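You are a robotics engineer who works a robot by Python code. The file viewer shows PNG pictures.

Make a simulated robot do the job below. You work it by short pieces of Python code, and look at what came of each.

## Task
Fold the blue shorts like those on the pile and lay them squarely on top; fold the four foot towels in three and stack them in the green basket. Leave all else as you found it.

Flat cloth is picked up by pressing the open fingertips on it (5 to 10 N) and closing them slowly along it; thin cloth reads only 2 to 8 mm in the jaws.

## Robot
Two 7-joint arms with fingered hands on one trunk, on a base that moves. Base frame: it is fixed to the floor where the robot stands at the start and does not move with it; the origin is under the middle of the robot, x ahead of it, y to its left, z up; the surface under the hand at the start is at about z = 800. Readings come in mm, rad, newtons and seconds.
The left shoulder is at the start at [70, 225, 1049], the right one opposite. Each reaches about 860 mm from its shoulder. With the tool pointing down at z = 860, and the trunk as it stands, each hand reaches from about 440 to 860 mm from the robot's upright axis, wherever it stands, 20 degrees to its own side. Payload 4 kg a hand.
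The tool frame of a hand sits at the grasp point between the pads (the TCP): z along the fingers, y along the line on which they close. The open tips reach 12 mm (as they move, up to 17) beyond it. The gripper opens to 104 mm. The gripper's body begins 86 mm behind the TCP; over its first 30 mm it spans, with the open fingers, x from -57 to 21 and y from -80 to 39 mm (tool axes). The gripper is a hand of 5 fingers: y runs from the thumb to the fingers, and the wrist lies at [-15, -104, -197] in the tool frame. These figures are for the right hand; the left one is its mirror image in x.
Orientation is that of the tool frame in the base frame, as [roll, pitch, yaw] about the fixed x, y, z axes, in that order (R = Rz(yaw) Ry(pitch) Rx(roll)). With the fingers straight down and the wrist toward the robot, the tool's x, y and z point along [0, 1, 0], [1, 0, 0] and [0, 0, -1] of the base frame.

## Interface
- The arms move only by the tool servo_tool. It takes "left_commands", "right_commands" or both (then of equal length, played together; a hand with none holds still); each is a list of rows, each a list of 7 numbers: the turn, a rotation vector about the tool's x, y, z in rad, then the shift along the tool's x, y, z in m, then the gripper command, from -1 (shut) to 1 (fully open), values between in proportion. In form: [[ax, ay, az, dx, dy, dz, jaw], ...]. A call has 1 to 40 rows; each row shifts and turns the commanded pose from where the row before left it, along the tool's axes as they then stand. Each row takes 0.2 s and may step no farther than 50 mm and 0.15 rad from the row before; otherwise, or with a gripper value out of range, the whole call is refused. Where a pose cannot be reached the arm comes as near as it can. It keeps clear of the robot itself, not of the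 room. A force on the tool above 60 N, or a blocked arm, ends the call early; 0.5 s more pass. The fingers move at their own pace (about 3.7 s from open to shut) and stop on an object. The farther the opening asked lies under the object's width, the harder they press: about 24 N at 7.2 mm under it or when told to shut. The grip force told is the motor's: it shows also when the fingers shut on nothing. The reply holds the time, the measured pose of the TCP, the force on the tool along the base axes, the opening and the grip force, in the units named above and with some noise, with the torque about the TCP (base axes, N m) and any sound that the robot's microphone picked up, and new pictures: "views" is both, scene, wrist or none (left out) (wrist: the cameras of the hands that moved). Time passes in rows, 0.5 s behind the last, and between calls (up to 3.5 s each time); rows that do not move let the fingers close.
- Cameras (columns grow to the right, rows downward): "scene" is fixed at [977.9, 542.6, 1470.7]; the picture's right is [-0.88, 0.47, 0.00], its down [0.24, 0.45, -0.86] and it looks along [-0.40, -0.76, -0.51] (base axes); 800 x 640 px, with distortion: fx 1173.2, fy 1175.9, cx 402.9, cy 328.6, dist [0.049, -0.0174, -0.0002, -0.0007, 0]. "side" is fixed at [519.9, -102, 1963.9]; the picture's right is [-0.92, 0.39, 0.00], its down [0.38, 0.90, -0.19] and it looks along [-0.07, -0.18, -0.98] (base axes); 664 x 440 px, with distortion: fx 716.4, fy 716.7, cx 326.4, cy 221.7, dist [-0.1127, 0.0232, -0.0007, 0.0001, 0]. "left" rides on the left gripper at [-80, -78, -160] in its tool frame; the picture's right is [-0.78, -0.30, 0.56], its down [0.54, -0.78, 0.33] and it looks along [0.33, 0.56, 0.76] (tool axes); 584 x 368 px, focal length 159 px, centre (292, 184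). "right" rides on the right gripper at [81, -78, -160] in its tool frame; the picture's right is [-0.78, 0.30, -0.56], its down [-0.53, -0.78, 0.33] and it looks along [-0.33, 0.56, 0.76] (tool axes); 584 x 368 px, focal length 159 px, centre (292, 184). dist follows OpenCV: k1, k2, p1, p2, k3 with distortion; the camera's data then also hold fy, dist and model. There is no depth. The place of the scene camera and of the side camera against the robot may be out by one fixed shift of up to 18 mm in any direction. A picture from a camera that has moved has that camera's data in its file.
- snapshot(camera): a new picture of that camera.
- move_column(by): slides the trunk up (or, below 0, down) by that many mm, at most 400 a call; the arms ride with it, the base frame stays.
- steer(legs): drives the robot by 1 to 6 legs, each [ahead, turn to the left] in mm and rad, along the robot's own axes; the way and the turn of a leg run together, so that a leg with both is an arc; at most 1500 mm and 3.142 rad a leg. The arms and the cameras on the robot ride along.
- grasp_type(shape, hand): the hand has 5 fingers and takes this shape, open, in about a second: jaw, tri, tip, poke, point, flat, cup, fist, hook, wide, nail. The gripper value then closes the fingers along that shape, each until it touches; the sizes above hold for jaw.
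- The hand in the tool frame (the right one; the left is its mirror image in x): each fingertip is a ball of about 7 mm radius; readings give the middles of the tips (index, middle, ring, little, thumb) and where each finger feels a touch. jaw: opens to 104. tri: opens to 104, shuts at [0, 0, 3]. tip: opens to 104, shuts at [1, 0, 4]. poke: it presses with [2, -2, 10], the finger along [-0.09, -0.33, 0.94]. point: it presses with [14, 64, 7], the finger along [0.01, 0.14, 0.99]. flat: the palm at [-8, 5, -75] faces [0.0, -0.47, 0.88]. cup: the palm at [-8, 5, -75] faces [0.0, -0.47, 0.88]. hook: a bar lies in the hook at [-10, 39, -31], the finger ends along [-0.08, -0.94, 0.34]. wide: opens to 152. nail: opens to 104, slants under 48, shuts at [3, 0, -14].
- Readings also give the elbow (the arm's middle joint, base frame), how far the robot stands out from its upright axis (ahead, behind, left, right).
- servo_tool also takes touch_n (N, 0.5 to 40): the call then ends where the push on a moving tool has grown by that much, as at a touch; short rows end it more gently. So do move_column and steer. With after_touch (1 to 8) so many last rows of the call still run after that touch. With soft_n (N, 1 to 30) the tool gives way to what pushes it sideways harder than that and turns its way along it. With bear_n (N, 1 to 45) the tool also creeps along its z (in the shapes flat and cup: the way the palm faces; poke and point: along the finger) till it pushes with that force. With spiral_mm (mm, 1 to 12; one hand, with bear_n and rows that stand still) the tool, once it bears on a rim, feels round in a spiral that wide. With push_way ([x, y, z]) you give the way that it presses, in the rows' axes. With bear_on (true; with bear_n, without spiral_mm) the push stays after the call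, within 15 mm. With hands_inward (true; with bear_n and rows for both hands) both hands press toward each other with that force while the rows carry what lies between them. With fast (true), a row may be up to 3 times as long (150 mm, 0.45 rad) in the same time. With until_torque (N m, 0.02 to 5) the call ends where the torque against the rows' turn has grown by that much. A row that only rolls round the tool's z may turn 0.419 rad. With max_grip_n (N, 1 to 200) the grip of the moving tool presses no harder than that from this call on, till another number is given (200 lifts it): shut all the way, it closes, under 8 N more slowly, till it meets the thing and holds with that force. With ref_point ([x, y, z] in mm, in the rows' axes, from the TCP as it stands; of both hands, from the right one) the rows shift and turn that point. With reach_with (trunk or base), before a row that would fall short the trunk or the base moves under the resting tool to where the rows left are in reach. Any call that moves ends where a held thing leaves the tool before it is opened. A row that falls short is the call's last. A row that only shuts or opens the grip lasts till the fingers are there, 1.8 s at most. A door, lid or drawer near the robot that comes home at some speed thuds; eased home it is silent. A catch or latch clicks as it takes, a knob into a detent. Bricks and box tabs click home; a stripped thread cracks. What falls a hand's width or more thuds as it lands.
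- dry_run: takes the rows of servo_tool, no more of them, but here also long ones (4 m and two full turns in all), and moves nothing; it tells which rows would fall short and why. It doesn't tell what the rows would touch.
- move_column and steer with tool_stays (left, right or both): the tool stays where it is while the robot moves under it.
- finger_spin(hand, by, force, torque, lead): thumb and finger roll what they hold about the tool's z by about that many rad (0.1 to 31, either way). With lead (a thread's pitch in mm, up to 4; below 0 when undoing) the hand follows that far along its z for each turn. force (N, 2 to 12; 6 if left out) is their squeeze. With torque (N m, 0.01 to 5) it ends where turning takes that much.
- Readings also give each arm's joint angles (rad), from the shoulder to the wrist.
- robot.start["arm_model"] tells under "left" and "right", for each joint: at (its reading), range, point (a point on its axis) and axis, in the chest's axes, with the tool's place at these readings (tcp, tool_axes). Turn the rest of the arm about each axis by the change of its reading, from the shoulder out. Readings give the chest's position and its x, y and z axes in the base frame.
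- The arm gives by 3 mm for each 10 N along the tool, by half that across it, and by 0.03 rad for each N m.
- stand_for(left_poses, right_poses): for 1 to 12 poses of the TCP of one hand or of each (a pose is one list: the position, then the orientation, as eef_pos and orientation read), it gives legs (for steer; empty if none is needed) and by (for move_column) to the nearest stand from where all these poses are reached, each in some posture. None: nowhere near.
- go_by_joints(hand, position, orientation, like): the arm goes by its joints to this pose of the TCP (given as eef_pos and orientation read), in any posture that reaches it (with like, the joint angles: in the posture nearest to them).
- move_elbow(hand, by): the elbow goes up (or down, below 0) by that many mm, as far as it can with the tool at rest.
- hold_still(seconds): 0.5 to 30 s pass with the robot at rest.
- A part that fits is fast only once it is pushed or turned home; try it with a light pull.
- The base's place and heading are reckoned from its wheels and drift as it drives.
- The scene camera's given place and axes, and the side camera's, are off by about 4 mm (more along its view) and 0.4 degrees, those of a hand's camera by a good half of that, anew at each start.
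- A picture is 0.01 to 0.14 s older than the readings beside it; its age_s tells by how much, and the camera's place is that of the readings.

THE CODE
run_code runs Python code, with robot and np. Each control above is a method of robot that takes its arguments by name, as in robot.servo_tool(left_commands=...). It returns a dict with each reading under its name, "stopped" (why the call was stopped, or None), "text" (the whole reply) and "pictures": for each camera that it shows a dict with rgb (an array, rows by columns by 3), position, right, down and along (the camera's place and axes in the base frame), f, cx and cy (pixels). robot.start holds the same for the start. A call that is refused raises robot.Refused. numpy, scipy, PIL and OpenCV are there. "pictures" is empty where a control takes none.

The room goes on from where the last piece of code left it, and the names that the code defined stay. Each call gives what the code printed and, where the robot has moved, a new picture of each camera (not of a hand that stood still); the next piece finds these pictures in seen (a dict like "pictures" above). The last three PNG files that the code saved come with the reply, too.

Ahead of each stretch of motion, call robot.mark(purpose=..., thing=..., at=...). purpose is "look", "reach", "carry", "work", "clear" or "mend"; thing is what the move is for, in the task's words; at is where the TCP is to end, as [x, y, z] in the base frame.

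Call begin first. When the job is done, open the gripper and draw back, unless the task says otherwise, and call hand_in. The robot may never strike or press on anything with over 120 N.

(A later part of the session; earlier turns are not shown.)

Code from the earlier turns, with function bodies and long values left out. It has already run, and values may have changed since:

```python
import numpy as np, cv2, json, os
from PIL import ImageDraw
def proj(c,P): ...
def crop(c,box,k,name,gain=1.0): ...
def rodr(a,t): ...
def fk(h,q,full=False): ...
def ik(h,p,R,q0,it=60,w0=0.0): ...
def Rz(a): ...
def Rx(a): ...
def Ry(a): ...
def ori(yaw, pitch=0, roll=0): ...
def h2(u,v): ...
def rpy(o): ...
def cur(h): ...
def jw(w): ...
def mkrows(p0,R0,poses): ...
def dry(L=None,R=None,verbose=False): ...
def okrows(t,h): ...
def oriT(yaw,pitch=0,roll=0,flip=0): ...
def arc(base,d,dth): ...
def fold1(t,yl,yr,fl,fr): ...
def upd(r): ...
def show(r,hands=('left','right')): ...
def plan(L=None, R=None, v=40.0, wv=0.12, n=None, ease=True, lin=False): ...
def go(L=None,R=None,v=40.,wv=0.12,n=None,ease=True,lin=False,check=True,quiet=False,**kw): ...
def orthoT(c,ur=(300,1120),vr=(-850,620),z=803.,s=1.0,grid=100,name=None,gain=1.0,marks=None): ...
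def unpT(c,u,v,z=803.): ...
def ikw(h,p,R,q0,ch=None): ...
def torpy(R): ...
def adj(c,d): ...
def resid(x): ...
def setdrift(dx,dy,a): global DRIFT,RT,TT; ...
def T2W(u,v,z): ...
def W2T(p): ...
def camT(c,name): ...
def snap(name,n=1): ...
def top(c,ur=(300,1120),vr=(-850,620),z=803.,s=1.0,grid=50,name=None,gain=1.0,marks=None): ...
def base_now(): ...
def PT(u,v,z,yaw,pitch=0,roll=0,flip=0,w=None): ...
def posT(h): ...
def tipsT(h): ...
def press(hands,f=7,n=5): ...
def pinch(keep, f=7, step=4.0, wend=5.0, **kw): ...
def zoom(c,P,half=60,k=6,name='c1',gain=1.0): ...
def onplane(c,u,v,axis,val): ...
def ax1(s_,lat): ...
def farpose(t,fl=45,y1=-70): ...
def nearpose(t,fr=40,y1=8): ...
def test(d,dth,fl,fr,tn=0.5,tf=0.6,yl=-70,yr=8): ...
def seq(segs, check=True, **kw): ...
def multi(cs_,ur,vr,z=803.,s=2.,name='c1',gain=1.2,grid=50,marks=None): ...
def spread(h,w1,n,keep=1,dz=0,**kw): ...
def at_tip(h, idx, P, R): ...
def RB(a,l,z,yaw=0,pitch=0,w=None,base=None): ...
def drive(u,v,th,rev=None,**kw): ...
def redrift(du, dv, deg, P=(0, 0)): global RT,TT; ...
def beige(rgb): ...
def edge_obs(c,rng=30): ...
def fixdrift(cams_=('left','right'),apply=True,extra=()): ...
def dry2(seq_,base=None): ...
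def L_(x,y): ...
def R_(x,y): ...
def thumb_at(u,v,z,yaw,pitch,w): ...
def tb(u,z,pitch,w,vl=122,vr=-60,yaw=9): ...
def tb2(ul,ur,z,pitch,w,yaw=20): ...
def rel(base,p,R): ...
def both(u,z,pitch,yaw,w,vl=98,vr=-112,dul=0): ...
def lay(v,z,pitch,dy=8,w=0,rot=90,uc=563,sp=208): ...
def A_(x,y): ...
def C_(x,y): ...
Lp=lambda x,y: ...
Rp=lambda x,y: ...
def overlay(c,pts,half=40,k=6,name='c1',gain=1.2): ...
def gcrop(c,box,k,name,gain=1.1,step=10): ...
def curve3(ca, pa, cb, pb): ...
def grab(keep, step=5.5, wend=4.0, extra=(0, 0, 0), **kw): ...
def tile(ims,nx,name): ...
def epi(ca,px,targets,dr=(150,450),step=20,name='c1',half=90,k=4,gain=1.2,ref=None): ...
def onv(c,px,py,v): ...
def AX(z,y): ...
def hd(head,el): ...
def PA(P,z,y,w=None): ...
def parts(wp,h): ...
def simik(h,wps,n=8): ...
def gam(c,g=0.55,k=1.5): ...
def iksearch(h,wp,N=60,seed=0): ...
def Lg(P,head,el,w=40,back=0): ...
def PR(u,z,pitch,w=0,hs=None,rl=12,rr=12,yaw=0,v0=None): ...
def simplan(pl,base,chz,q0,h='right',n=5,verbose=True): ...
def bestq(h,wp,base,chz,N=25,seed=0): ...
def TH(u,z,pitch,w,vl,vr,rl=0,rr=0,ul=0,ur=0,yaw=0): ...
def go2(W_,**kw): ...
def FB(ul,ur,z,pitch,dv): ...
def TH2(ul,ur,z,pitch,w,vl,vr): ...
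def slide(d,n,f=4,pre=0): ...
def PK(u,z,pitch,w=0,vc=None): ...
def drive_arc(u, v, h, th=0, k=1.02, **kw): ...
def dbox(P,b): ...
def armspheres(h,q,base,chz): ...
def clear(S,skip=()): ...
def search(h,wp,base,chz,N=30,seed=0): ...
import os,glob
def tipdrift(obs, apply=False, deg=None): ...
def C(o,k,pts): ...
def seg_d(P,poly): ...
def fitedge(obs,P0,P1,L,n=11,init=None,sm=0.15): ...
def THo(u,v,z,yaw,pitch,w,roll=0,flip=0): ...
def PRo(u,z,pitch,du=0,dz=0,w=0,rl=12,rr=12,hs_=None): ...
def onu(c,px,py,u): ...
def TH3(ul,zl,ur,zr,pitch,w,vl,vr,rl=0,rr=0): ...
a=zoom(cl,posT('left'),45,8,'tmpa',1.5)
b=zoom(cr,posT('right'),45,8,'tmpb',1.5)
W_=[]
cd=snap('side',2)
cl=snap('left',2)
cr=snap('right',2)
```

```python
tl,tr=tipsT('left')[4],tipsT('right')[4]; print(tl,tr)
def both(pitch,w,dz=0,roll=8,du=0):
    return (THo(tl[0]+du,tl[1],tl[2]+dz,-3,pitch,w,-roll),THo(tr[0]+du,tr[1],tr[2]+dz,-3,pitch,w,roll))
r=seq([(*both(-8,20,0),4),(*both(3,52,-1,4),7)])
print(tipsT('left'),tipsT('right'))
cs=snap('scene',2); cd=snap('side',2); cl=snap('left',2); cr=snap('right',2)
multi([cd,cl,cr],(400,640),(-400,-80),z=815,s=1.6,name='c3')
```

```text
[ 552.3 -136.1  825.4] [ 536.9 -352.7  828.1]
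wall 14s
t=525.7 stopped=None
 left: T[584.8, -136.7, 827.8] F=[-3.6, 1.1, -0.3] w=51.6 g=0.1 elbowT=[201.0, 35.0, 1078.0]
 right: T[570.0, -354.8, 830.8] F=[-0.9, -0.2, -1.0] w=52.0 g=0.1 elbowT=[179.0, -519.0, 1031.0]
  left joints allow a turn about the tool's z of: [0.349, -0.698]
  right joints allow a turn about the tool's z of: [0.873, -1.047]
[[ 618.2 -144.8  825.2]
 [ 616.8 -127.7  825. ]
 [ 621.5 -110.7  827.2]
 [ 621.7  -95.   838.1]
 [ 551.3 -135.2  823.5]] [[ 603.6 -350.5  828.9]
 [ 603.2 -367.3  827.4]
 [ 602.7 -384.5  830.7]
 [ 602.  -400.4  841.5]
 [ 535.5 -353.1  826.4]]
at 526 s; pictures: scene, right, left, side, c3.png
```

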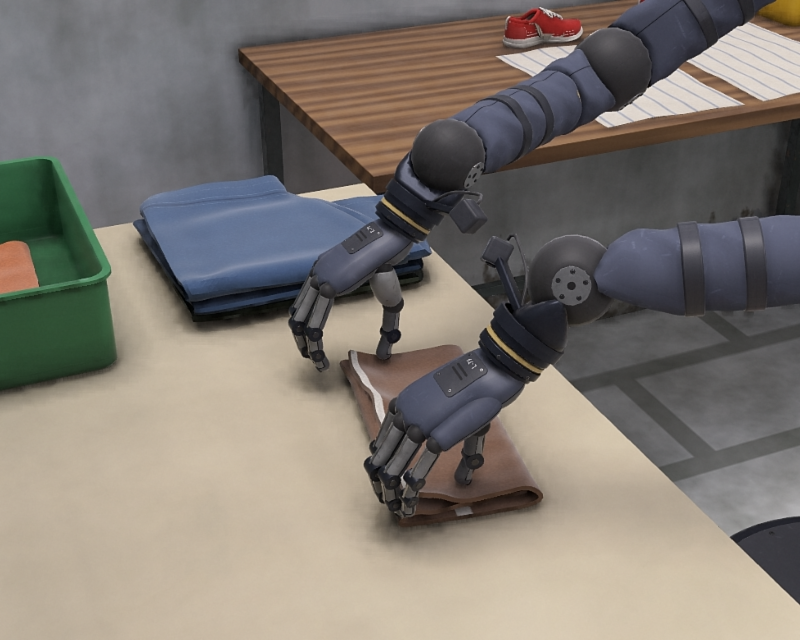

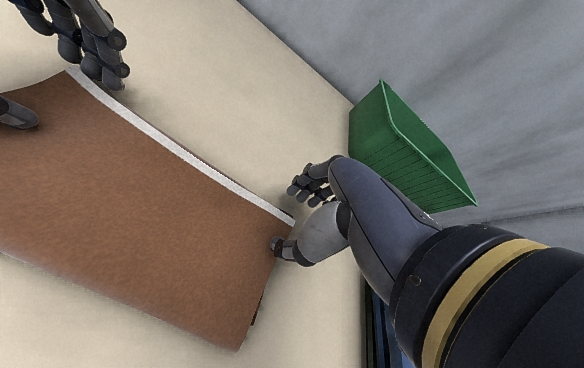

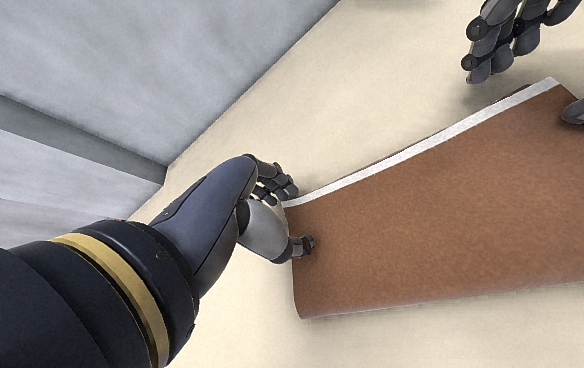

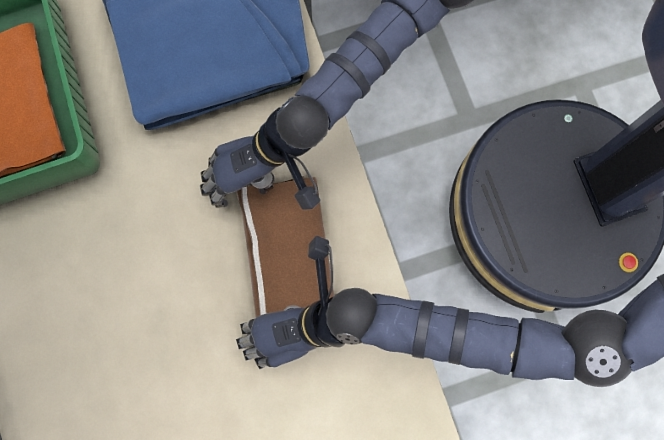

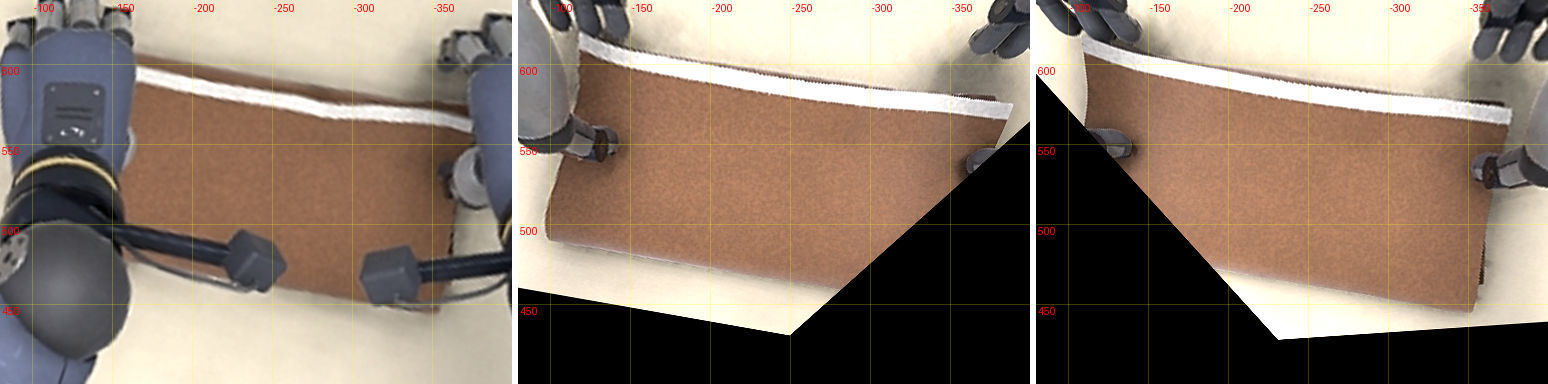

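```python
robot.mark(purpose='work',thing='brown foot towel, slide to the table edge',at=T2W(447,-355,825).round().tolist())
r=slide({'left':(-158,0),'right':(-122,0)},10,f=5,pre=3)
print(tipsT('left')[4],tipsT('right')[4])
cs=snap('scene',2); cd=snap('side',2); cl=snap('left',2); cr=snap('right',2)
multi([cd,cl,cr],(280,520),(-400,-80),z=812,s=1.6,name='c3')
```

```text
t=528.8 stopped=None
 left: T[428.1, -136.7, 821.0] F=[0.0, -2.3, 7.7] w=52.4 g=0.0 elbowT=[131.0, 145.0, 1035.0]
 right: T[449.2, -352.8, 819.8] F=[1.9, -1.4, 8.0] w=52.8 g=0.1 elbowT=[107.0, -585.0, 977.0]
  left joints allow a turn about the tool's z of: [2.443, -2.443]
  right joints allow a turn about the tool's z of: [2.094, -2.269]
24
[ 393.1 -136.1  816.7] [ 414.7 -351.   815.4]
at 529 s; pictures: scene, right, left, side, c3.png
```

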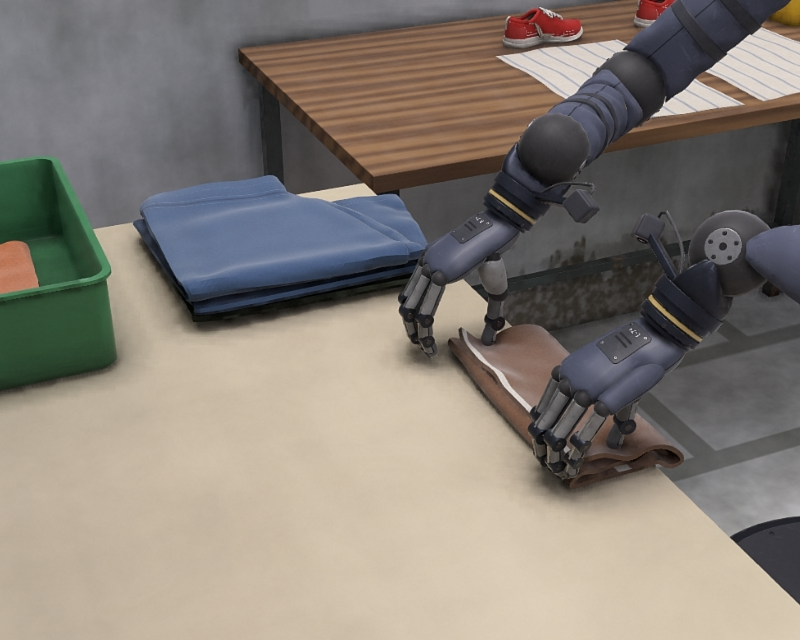

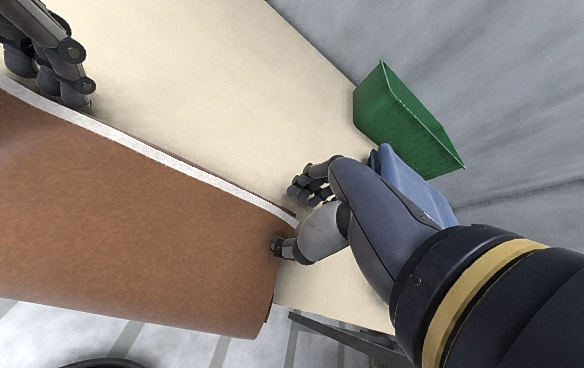

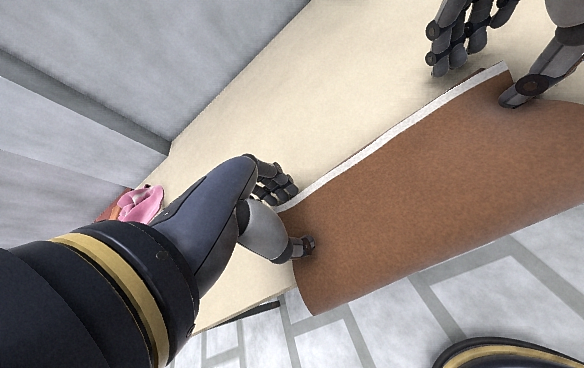

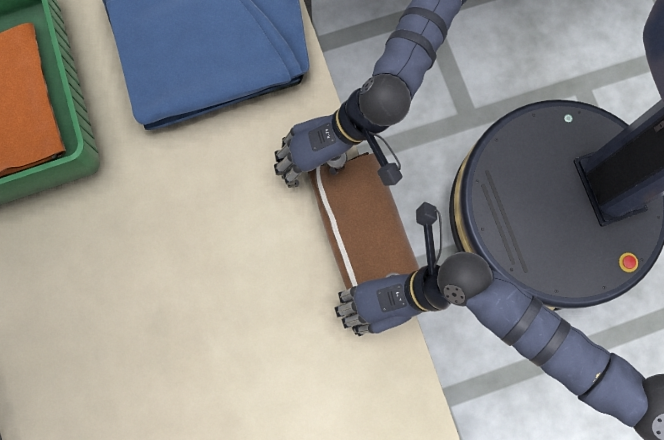

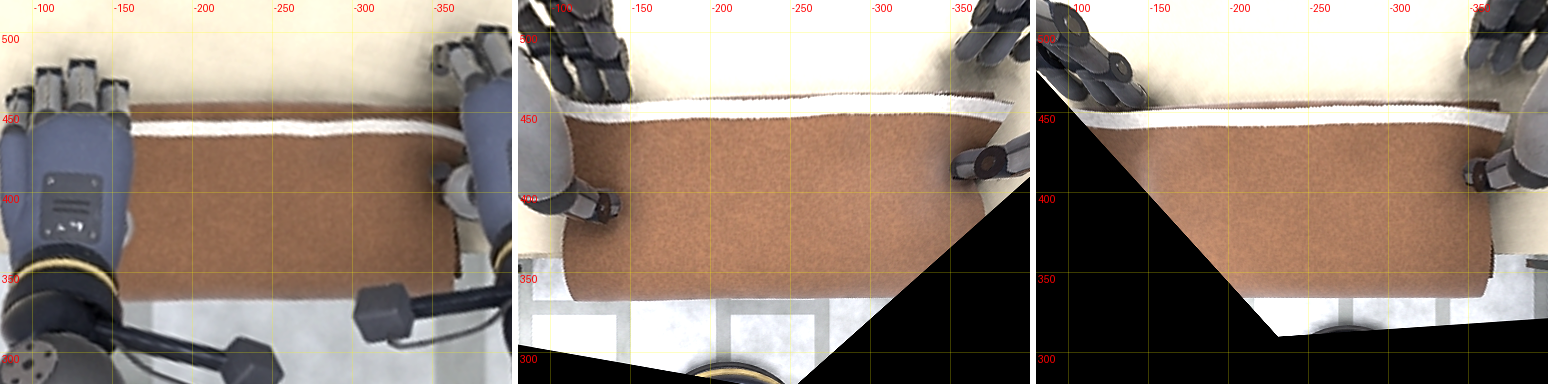

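```python
r=slide({'left':(-5,0),'right':(-7,0)},2,f=5,pre=0)
VC=-239; hs=79
robot.mark(purpose='reach',thing='brown foot towel, folded',at=T2W(350,VC-hs,795).round().tolist())
r=seq([(*TH(397,842,8,55,-140,-345,5,5,ul=-10,ur=8),2),(*TH(345,845,40,58,-150,-330,8,8),5),(*TH(303,805,72,62,VC+hs,VC-hs,12,12),5),(*TH(308,762,85,62,VC+hs,VC-hs,12,12),3)])
cs=snap('scene',2); cd=snap('side',2); cl=snap('left',2); cr=snap('right',2)
top(cd,(280,520),(-410,-60),z=812,s=2.4,name='c3',gain=1.2)
```

```text
t=529.8 stopped=None
 left: T[422.9, -136.9, 821.9] F=[1.6, -0.3, 7.2] w=52.8 g=0.0 elbowT=[129.0, 147.0, 1034.0]
 right: T[442.4, -353.0, 819.9] F=[1.7, -0.5, 7.6] w=53.2 g=0.0 elbowT=[103.0, -587.0, 975.0]
  left joints allow a turn about the tool's z of: [2.443, -2.443]
  right joints allow a turn about the tool's z of: [2.094, -2.269]
7
wall 12s
t=533.3 stopped=None
 left: T[307.8, -159.5, 796.6] F=[-3.5, 0.0, 2.1] w=60.4 g=0.1 elbowT=[7.0, 99.0, 921.0]
 right: T[307.8, -319.2, 795.3] F=[-1.0, -0.6, -2.2] w=59.2 g=0.0 elbowT=[-42.0, -565.0, 901.0]
  left joints allow a turn about the tool's z of: [1.745, -0.698]
  right joints allow a turn about the tool's z of: [0.698, -2.443]
at 533 s; pictures: scene, right, left, side, c3.png
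```

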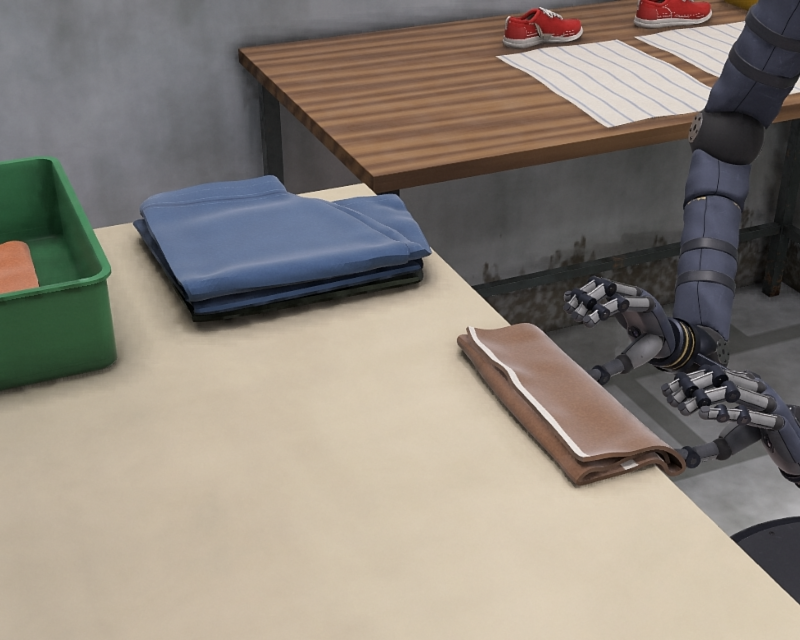

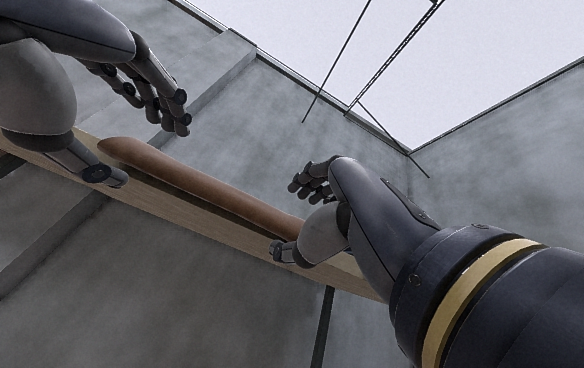

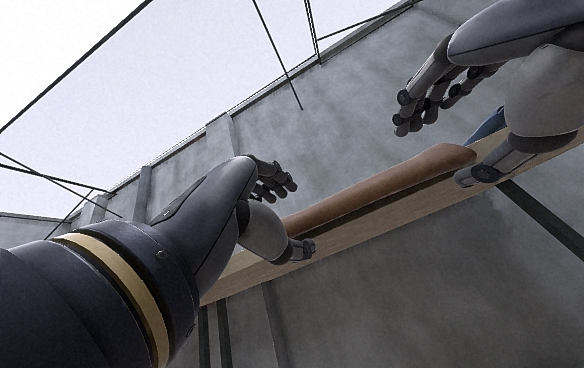

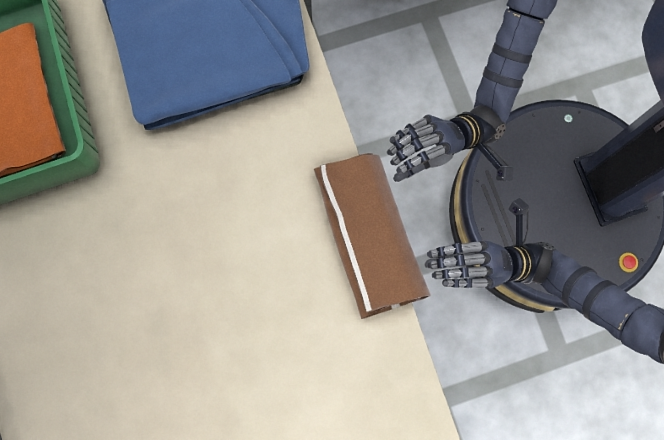

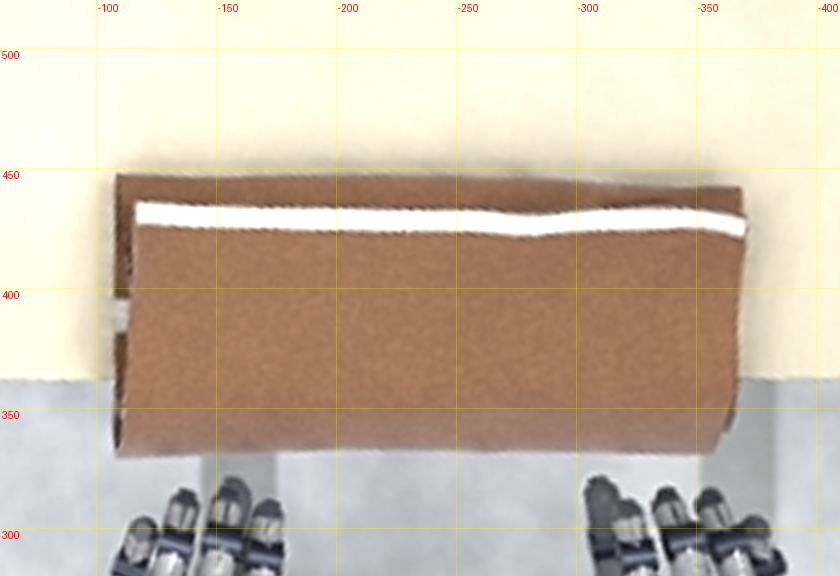

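```python
print([onu(cr,*p,340).tolist() for p in ((130,164),(200,198),(270,232))],[onu(cl,*p,340).tolist() for p in ((310,231),(400,189),(450,169))])
VC=-238
r=seq([(*TH(351,760,85,62,VC+hs,VC-hs,12,12),4)])
r=grab({'left':0,'right':0},extra=(0,0,12))
cs=snap('scene',2); cd=snap('side',2); cl=snap('left',2); cr=snap('right',2)
a=zoom(cl,posT('left'),45,8,'tmpa',1.5); b=zoom(cr,posT('right'),45,8,'tmpb',1.5); os.remove('/tmp/tmpa.png'); os.remove('/tmp/tmpb.png'); tile([a,b],2,'c1')
top(cd,(280,520),(-410,-60),z=812,s=2.4,name='c3',gain=1.2)
```

```text
[[340.0, -138.6, 778.1], [340.0, -220.8, 775.4], [340.0, -315.7, 772.2]] [[340.0, -163.3, 776.7], [340.0, -284.2, 778.6], [340.0, -339.7, 776.1]]
wall 2s
t=534.6 stopped=None
 left: T[351.8, -158.1, 797.9] F=[-3.4, 0.4, 3.4] w=60.4 g=0.1 elbowT=[28.0, 87.0, 924.0]
 right: T[351.6, -317.8, 797.4] F=[-2.4, -1.5, -1.4] w=59.2 g=0.0 elbowT=[-14.0, -552.0, 903.0]
  left joints allow a turn about the tool's z of: [1.745, -0.698]
  right joints allow a turn about the tool's z of: [0.698, -2.443]
t=537.9 stopped=None
 left: T[351.6, -157.9, 809.9] F=[-2.0, 0.5, 3.4] w=11.6 g=23.9 elbowT=[28.0, 96.0, 928.0]
 right: T[351.6, -318.0, 809.7] F=[-2.0, -0.3, -1.1] w=8.8 g=23.9 elbowT=[-16.0, -561.0, 904.0]
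  left_mean force: [-2.04, 0.38, 3.14]
  right_mean force: [-1.76, -0.04, -1.27]
  left joints allow a turn about the tool's z of: [1.745, -0.873]
  right joints allow a turn about the tool's z of: [0.873, -2.443]
wall 19
at 538 s; pictures: scene, right, left, side, c1.png, c3.png
```

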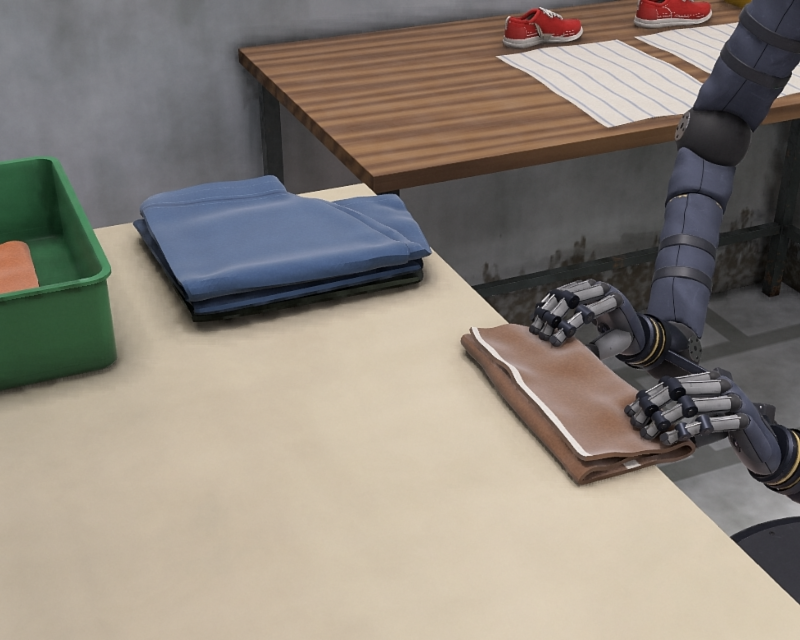

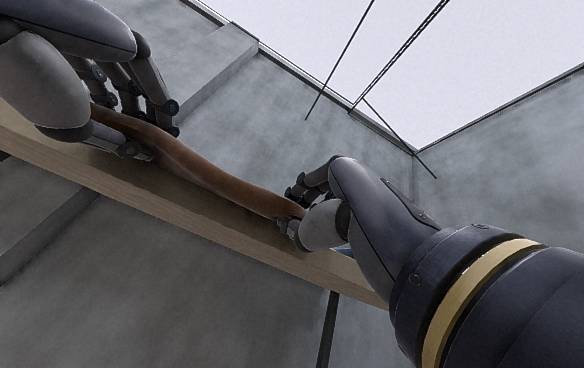

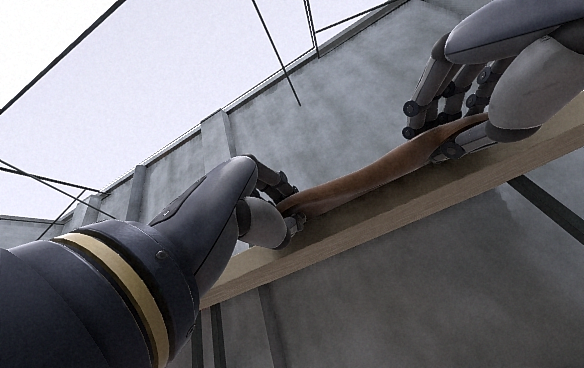

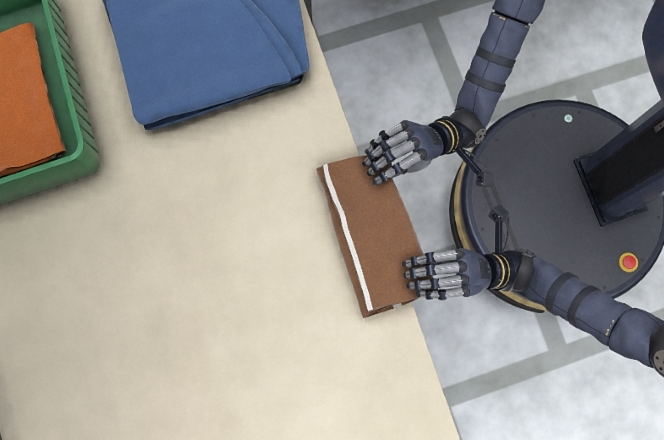

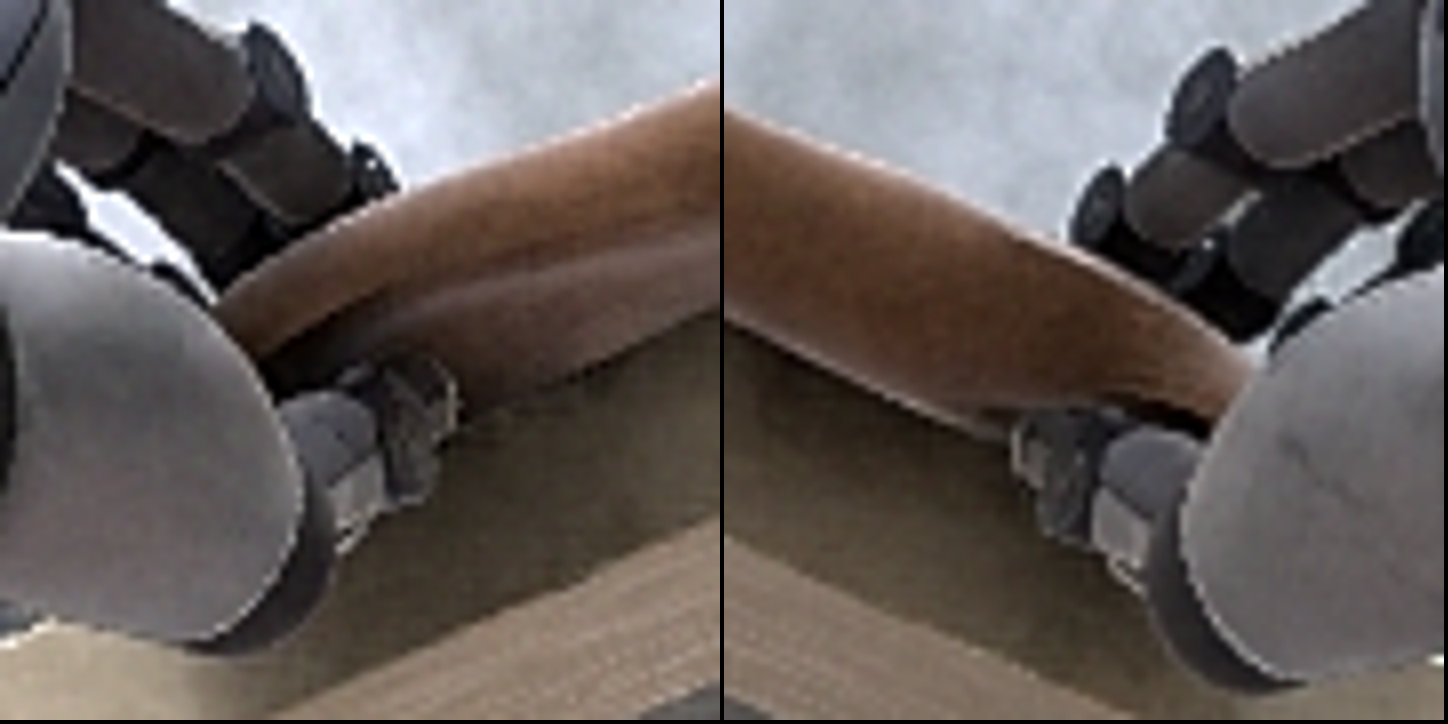

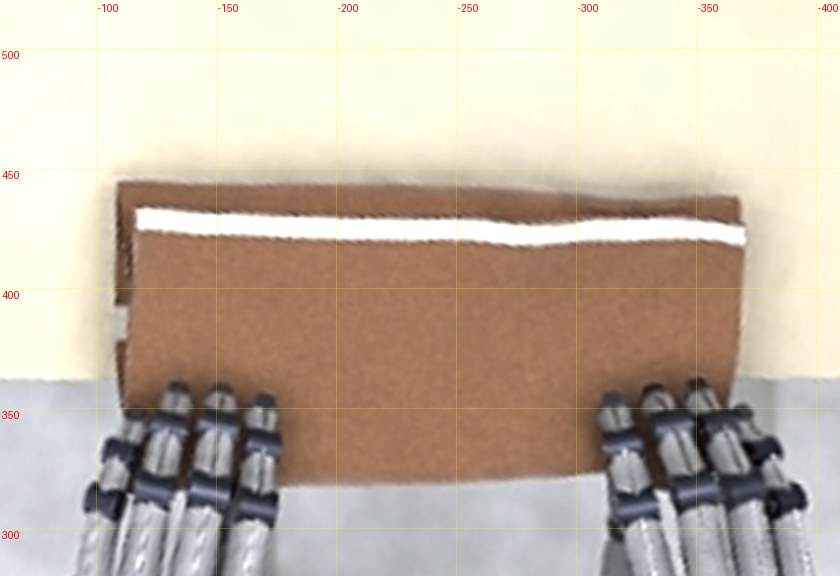

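```python
robot.mark(purpose='carry',thing='brown foot towel, into the green basket',at=T2W(886,-733,845).round().tolist())
r=go2([PK(362,850,72),PK(410,950,45),PK(470,1060,25)],v=30)
```

```text
rows 12, wall 25s; err {'left': [39.3, 17.1, 0.4], 'right': [38.6, 16.3, -0.0]}
t=540.8 stopped=None
 left: T[470.5, -158.3, 1060.4] F=[-1.2, 0.9, 0.3] w=3.2 g=24.1 elbowT=[157.0, 159.0, 1095.0]
 right: T[469.8, -317.1, 1060.0] F=[-1.7, -0.2, -1.1] w=0.8 g=23.9 elbowT=[146.0, -587.0, 1018.0]
  left joints allow a turn about the tool's z of: [3.84, -1.92]
  right joints allow a turn about the tool's z of: [1.222, -3.84]
at 541 s; pictures: scene, right, left, side
```

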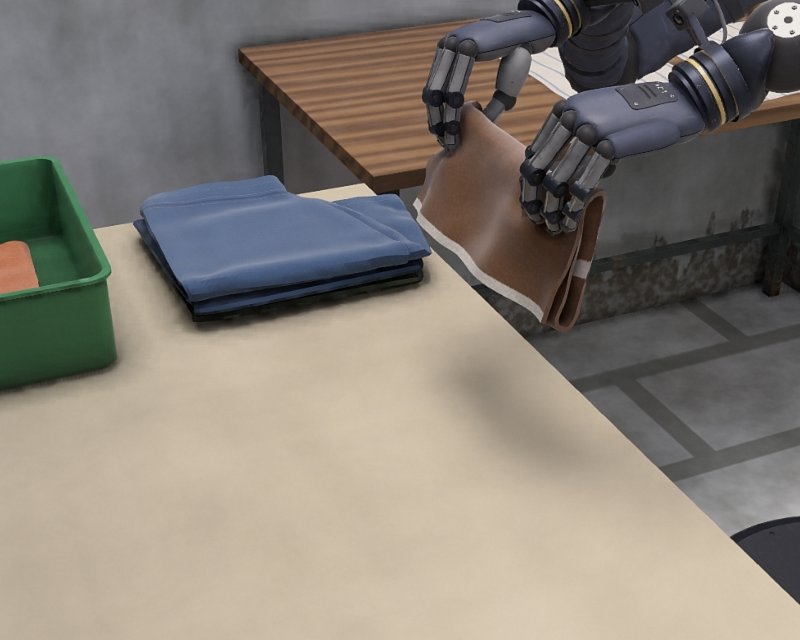

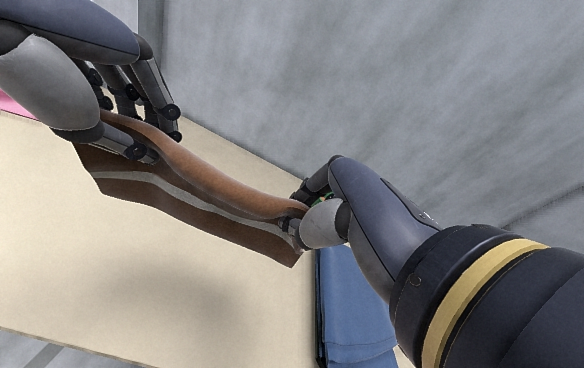

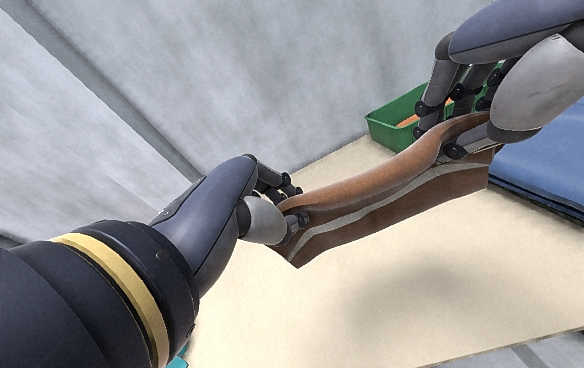

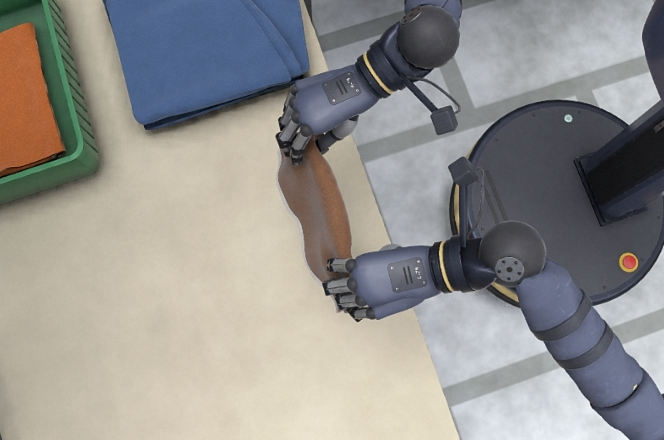

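```python
def basketW(dz,vc=-655,du=0):
    return [PK(860,1050,25,vc=vc),PK(945+du,1010+dz*0.5,25,vc=vc),PK(972+du,912+dz,24,vc=vc),PK(960+du,897+dz,21,vc=vc),PK(925+du,863+dz,13,vc=vc),PK(886+du,828+dz,5,vc=vc)]
print(dry2(basketW(17),base=(148,-590,0,0)))
r=drive(148,-590,0,rev=False)
```

```text
every row is in reach
legs [[0.0, -0.84], [466.97, 0.0], [0.0, 0.84]] base (np.float64(134.5), np.float64(-588.3), np.float64(-1.06)) wall 60s
t=548.3 stopped=None
 left: T[771.5, -520.0, 1059.7] F=[-1.1, 0.7, 1.0] w=2.4 g=24.0 elbowT=[466.0, -194.0, 1094.0]
 right: T[766.7, -678.4, 1060.1] F=[-0.6, -0.5, -1.2] w=0.0 g=23.4 elbowT=[436.0, -939.0, 1017.0]
at 548 s; pictures: scene, right, left, side
```

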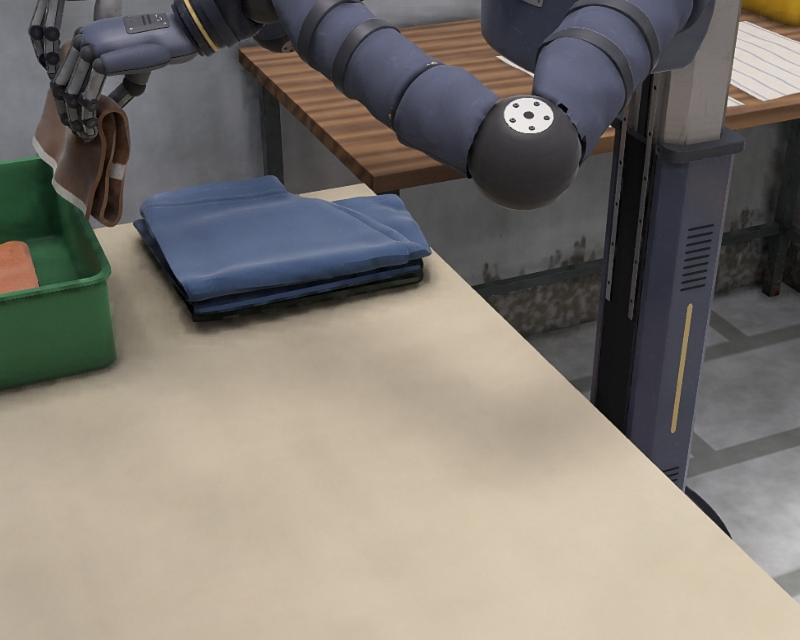

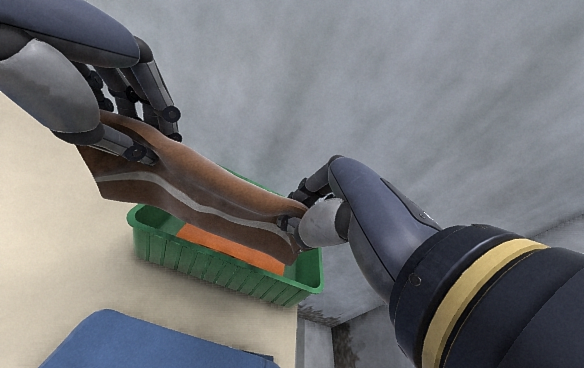

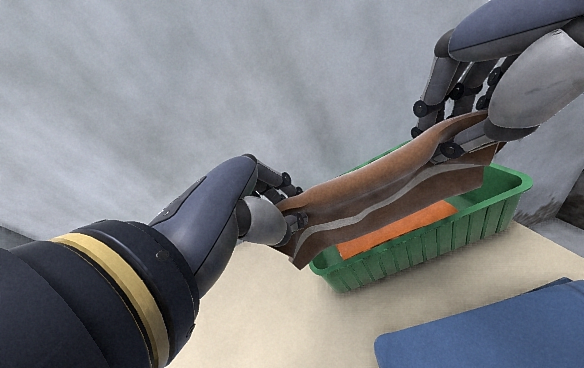

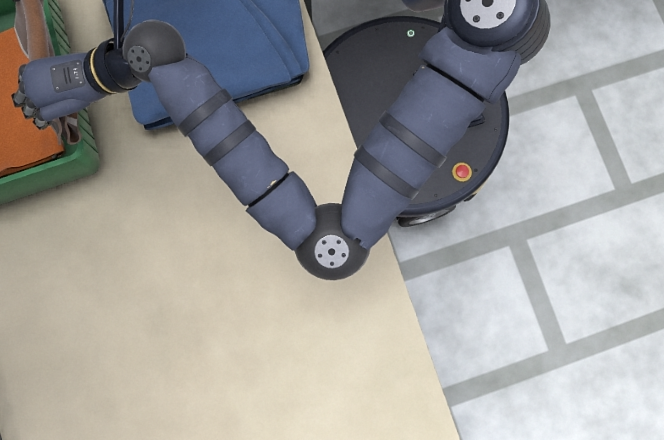

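```python
def polyov(c,polys,k=3,box=None,name='c1',gain=1.2):
    box=box or (0,0,c['rgb'].shape[1],c['rgb'].shape[0]); im=crop(c,box,k,name,gain); d=ImageDraw.Draw(im)
    for P in polys:
        P=np.array(P,float); Q=np.vstack([np.linspace(P[i],P[i+1],12) for i in range(len(P)-1)]); uv=(proj(c,Q)-box[:2]+.5)*k
        d.line([tuple(x) for x in uv],fill=(255,0,255),width=1)
    im.save(f'/tmp/{name}.png'); return im
def rect(u0,u1,v0,v1,z): return [(u0,v0,z),(u1,v0,z),(u1,v1,z),(u0,v1,z),(u0,v0,z)]
cs=snap('scene',2); cd=snap('side',2); cl=snap('left',2); cr=snap('right',2)
RIM=[rect(787,998,-823,-483,912),rect(833,968,-785,-525,818),[(361.5,-834,800),(1062,-834,800)]]
polyov(cl,RIM,5,(290,140,560,310),'c1'); polyov(cr,RIM,5,(110,170,360,340),'c2')
fixdrift(apply=False)
tl=tipsT('left'); a=[]
overlay(cs,[tl[3],tl[2],tipsT('right')[0]],half=25,k=7,name='c3',gain=1.6)
```

```text
drift [-3.44 -5.68  0.38] {1: (8, -1.2), 4: (1, 21.9), 5: (7, -0.2)}
at 549 s; pictures: c1.png, c2.png, c3.png
```

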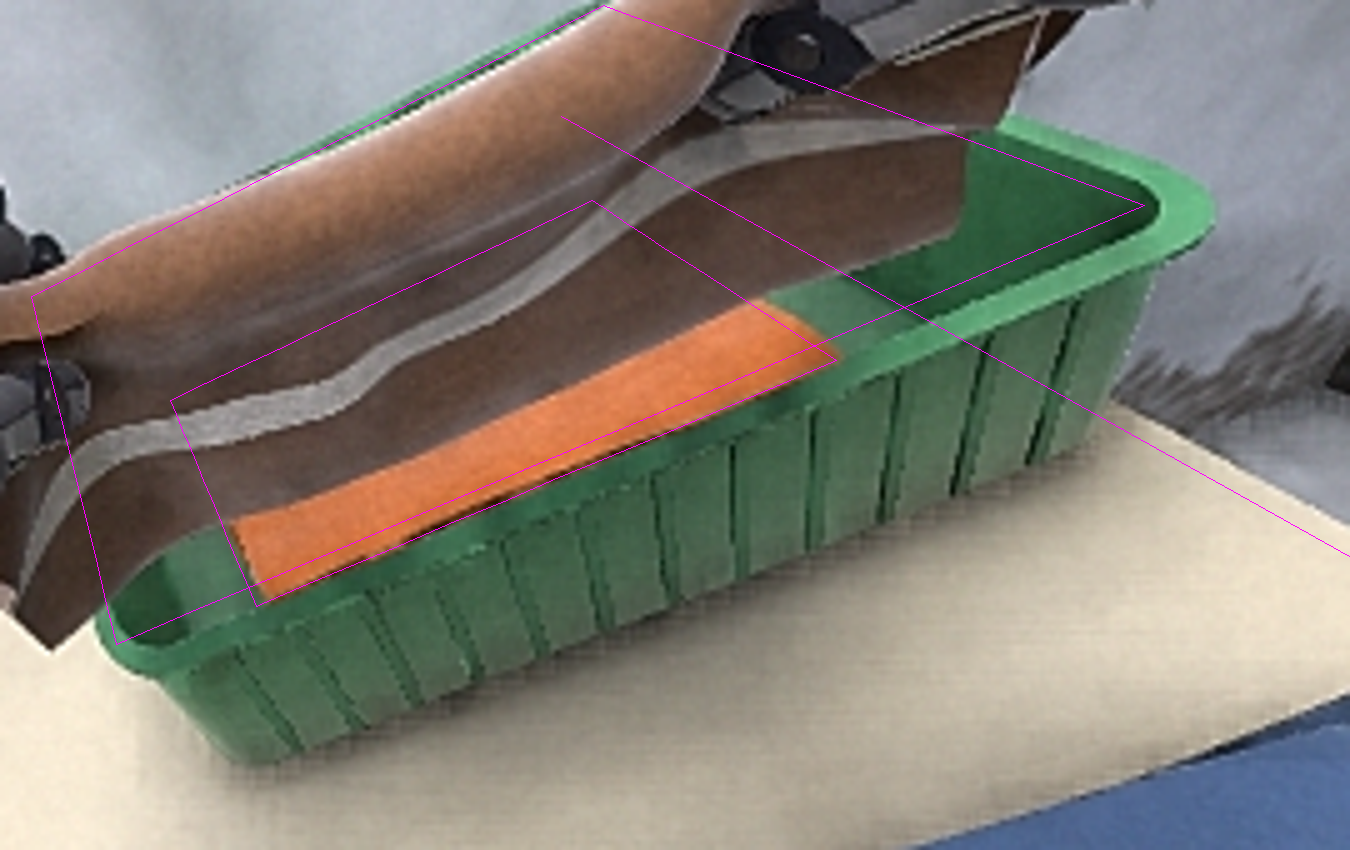

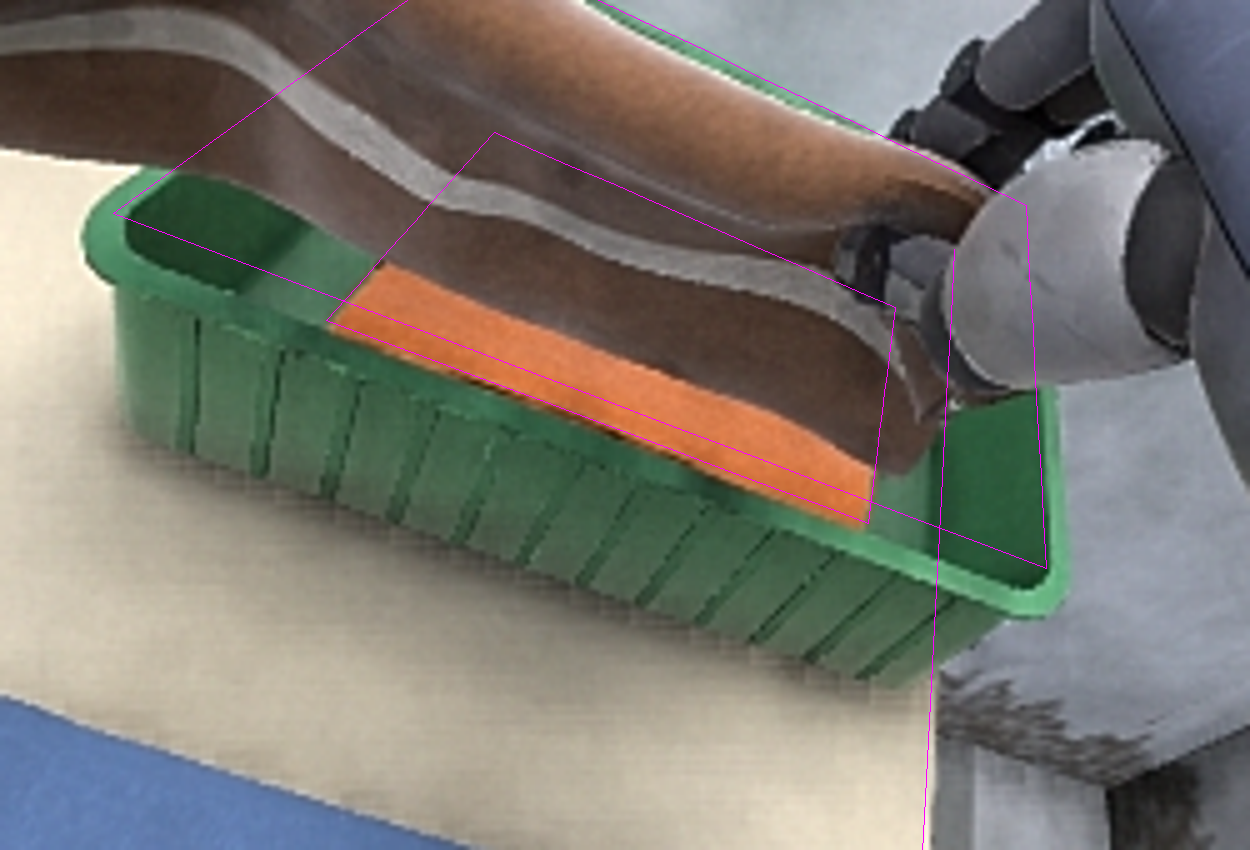

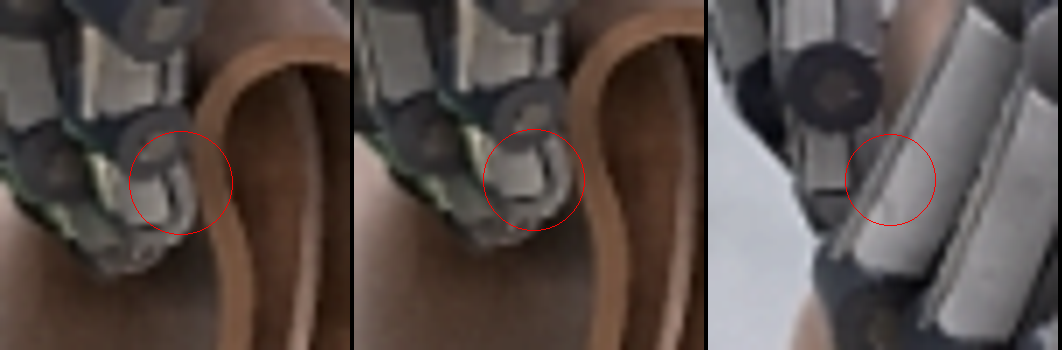

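```python
redrift(-4,0,0); VC=-655
r=go2([PK(860,1055,25),PK(942,1018,25),PK(967,935,24)],v=30)
cs=snap('scene',2); cd=snap('side',2); cl=snap('left',2); cr=snap('right',2)
polyov(cl,RIM,3,(230,100,584,368),'c1'); polyov(cr,RIM,3,(0,100,354,368),'c2')
```

```text
rows 12, wall 30s; err {'left': [42.8, 16.5, -0.2], 'right': [43.2, 17.3, 0.7]}
t=552.3 stopped=None
 left: T[967.0, -575.9, 934.8] F=[-1.4, -0.6, 1.7] w=2.4 g=24.0 elbowT=[521.0, -374.0, 1096.0]
 right: T[967.4, -733.1, 935.7] F=[-0.1, -0.4, -0.4] w=0.0 g=24.2 elbowT=[493.0, -866.0, 1062.0]
  left joints allow a turn about the tool's z of: [0.175, -0.524]
  right joints allow a turn about the tool's z of: [1.047, -0.175]
at 553 s; pictures: scene, right, left, side, c1.png, c2.png
```

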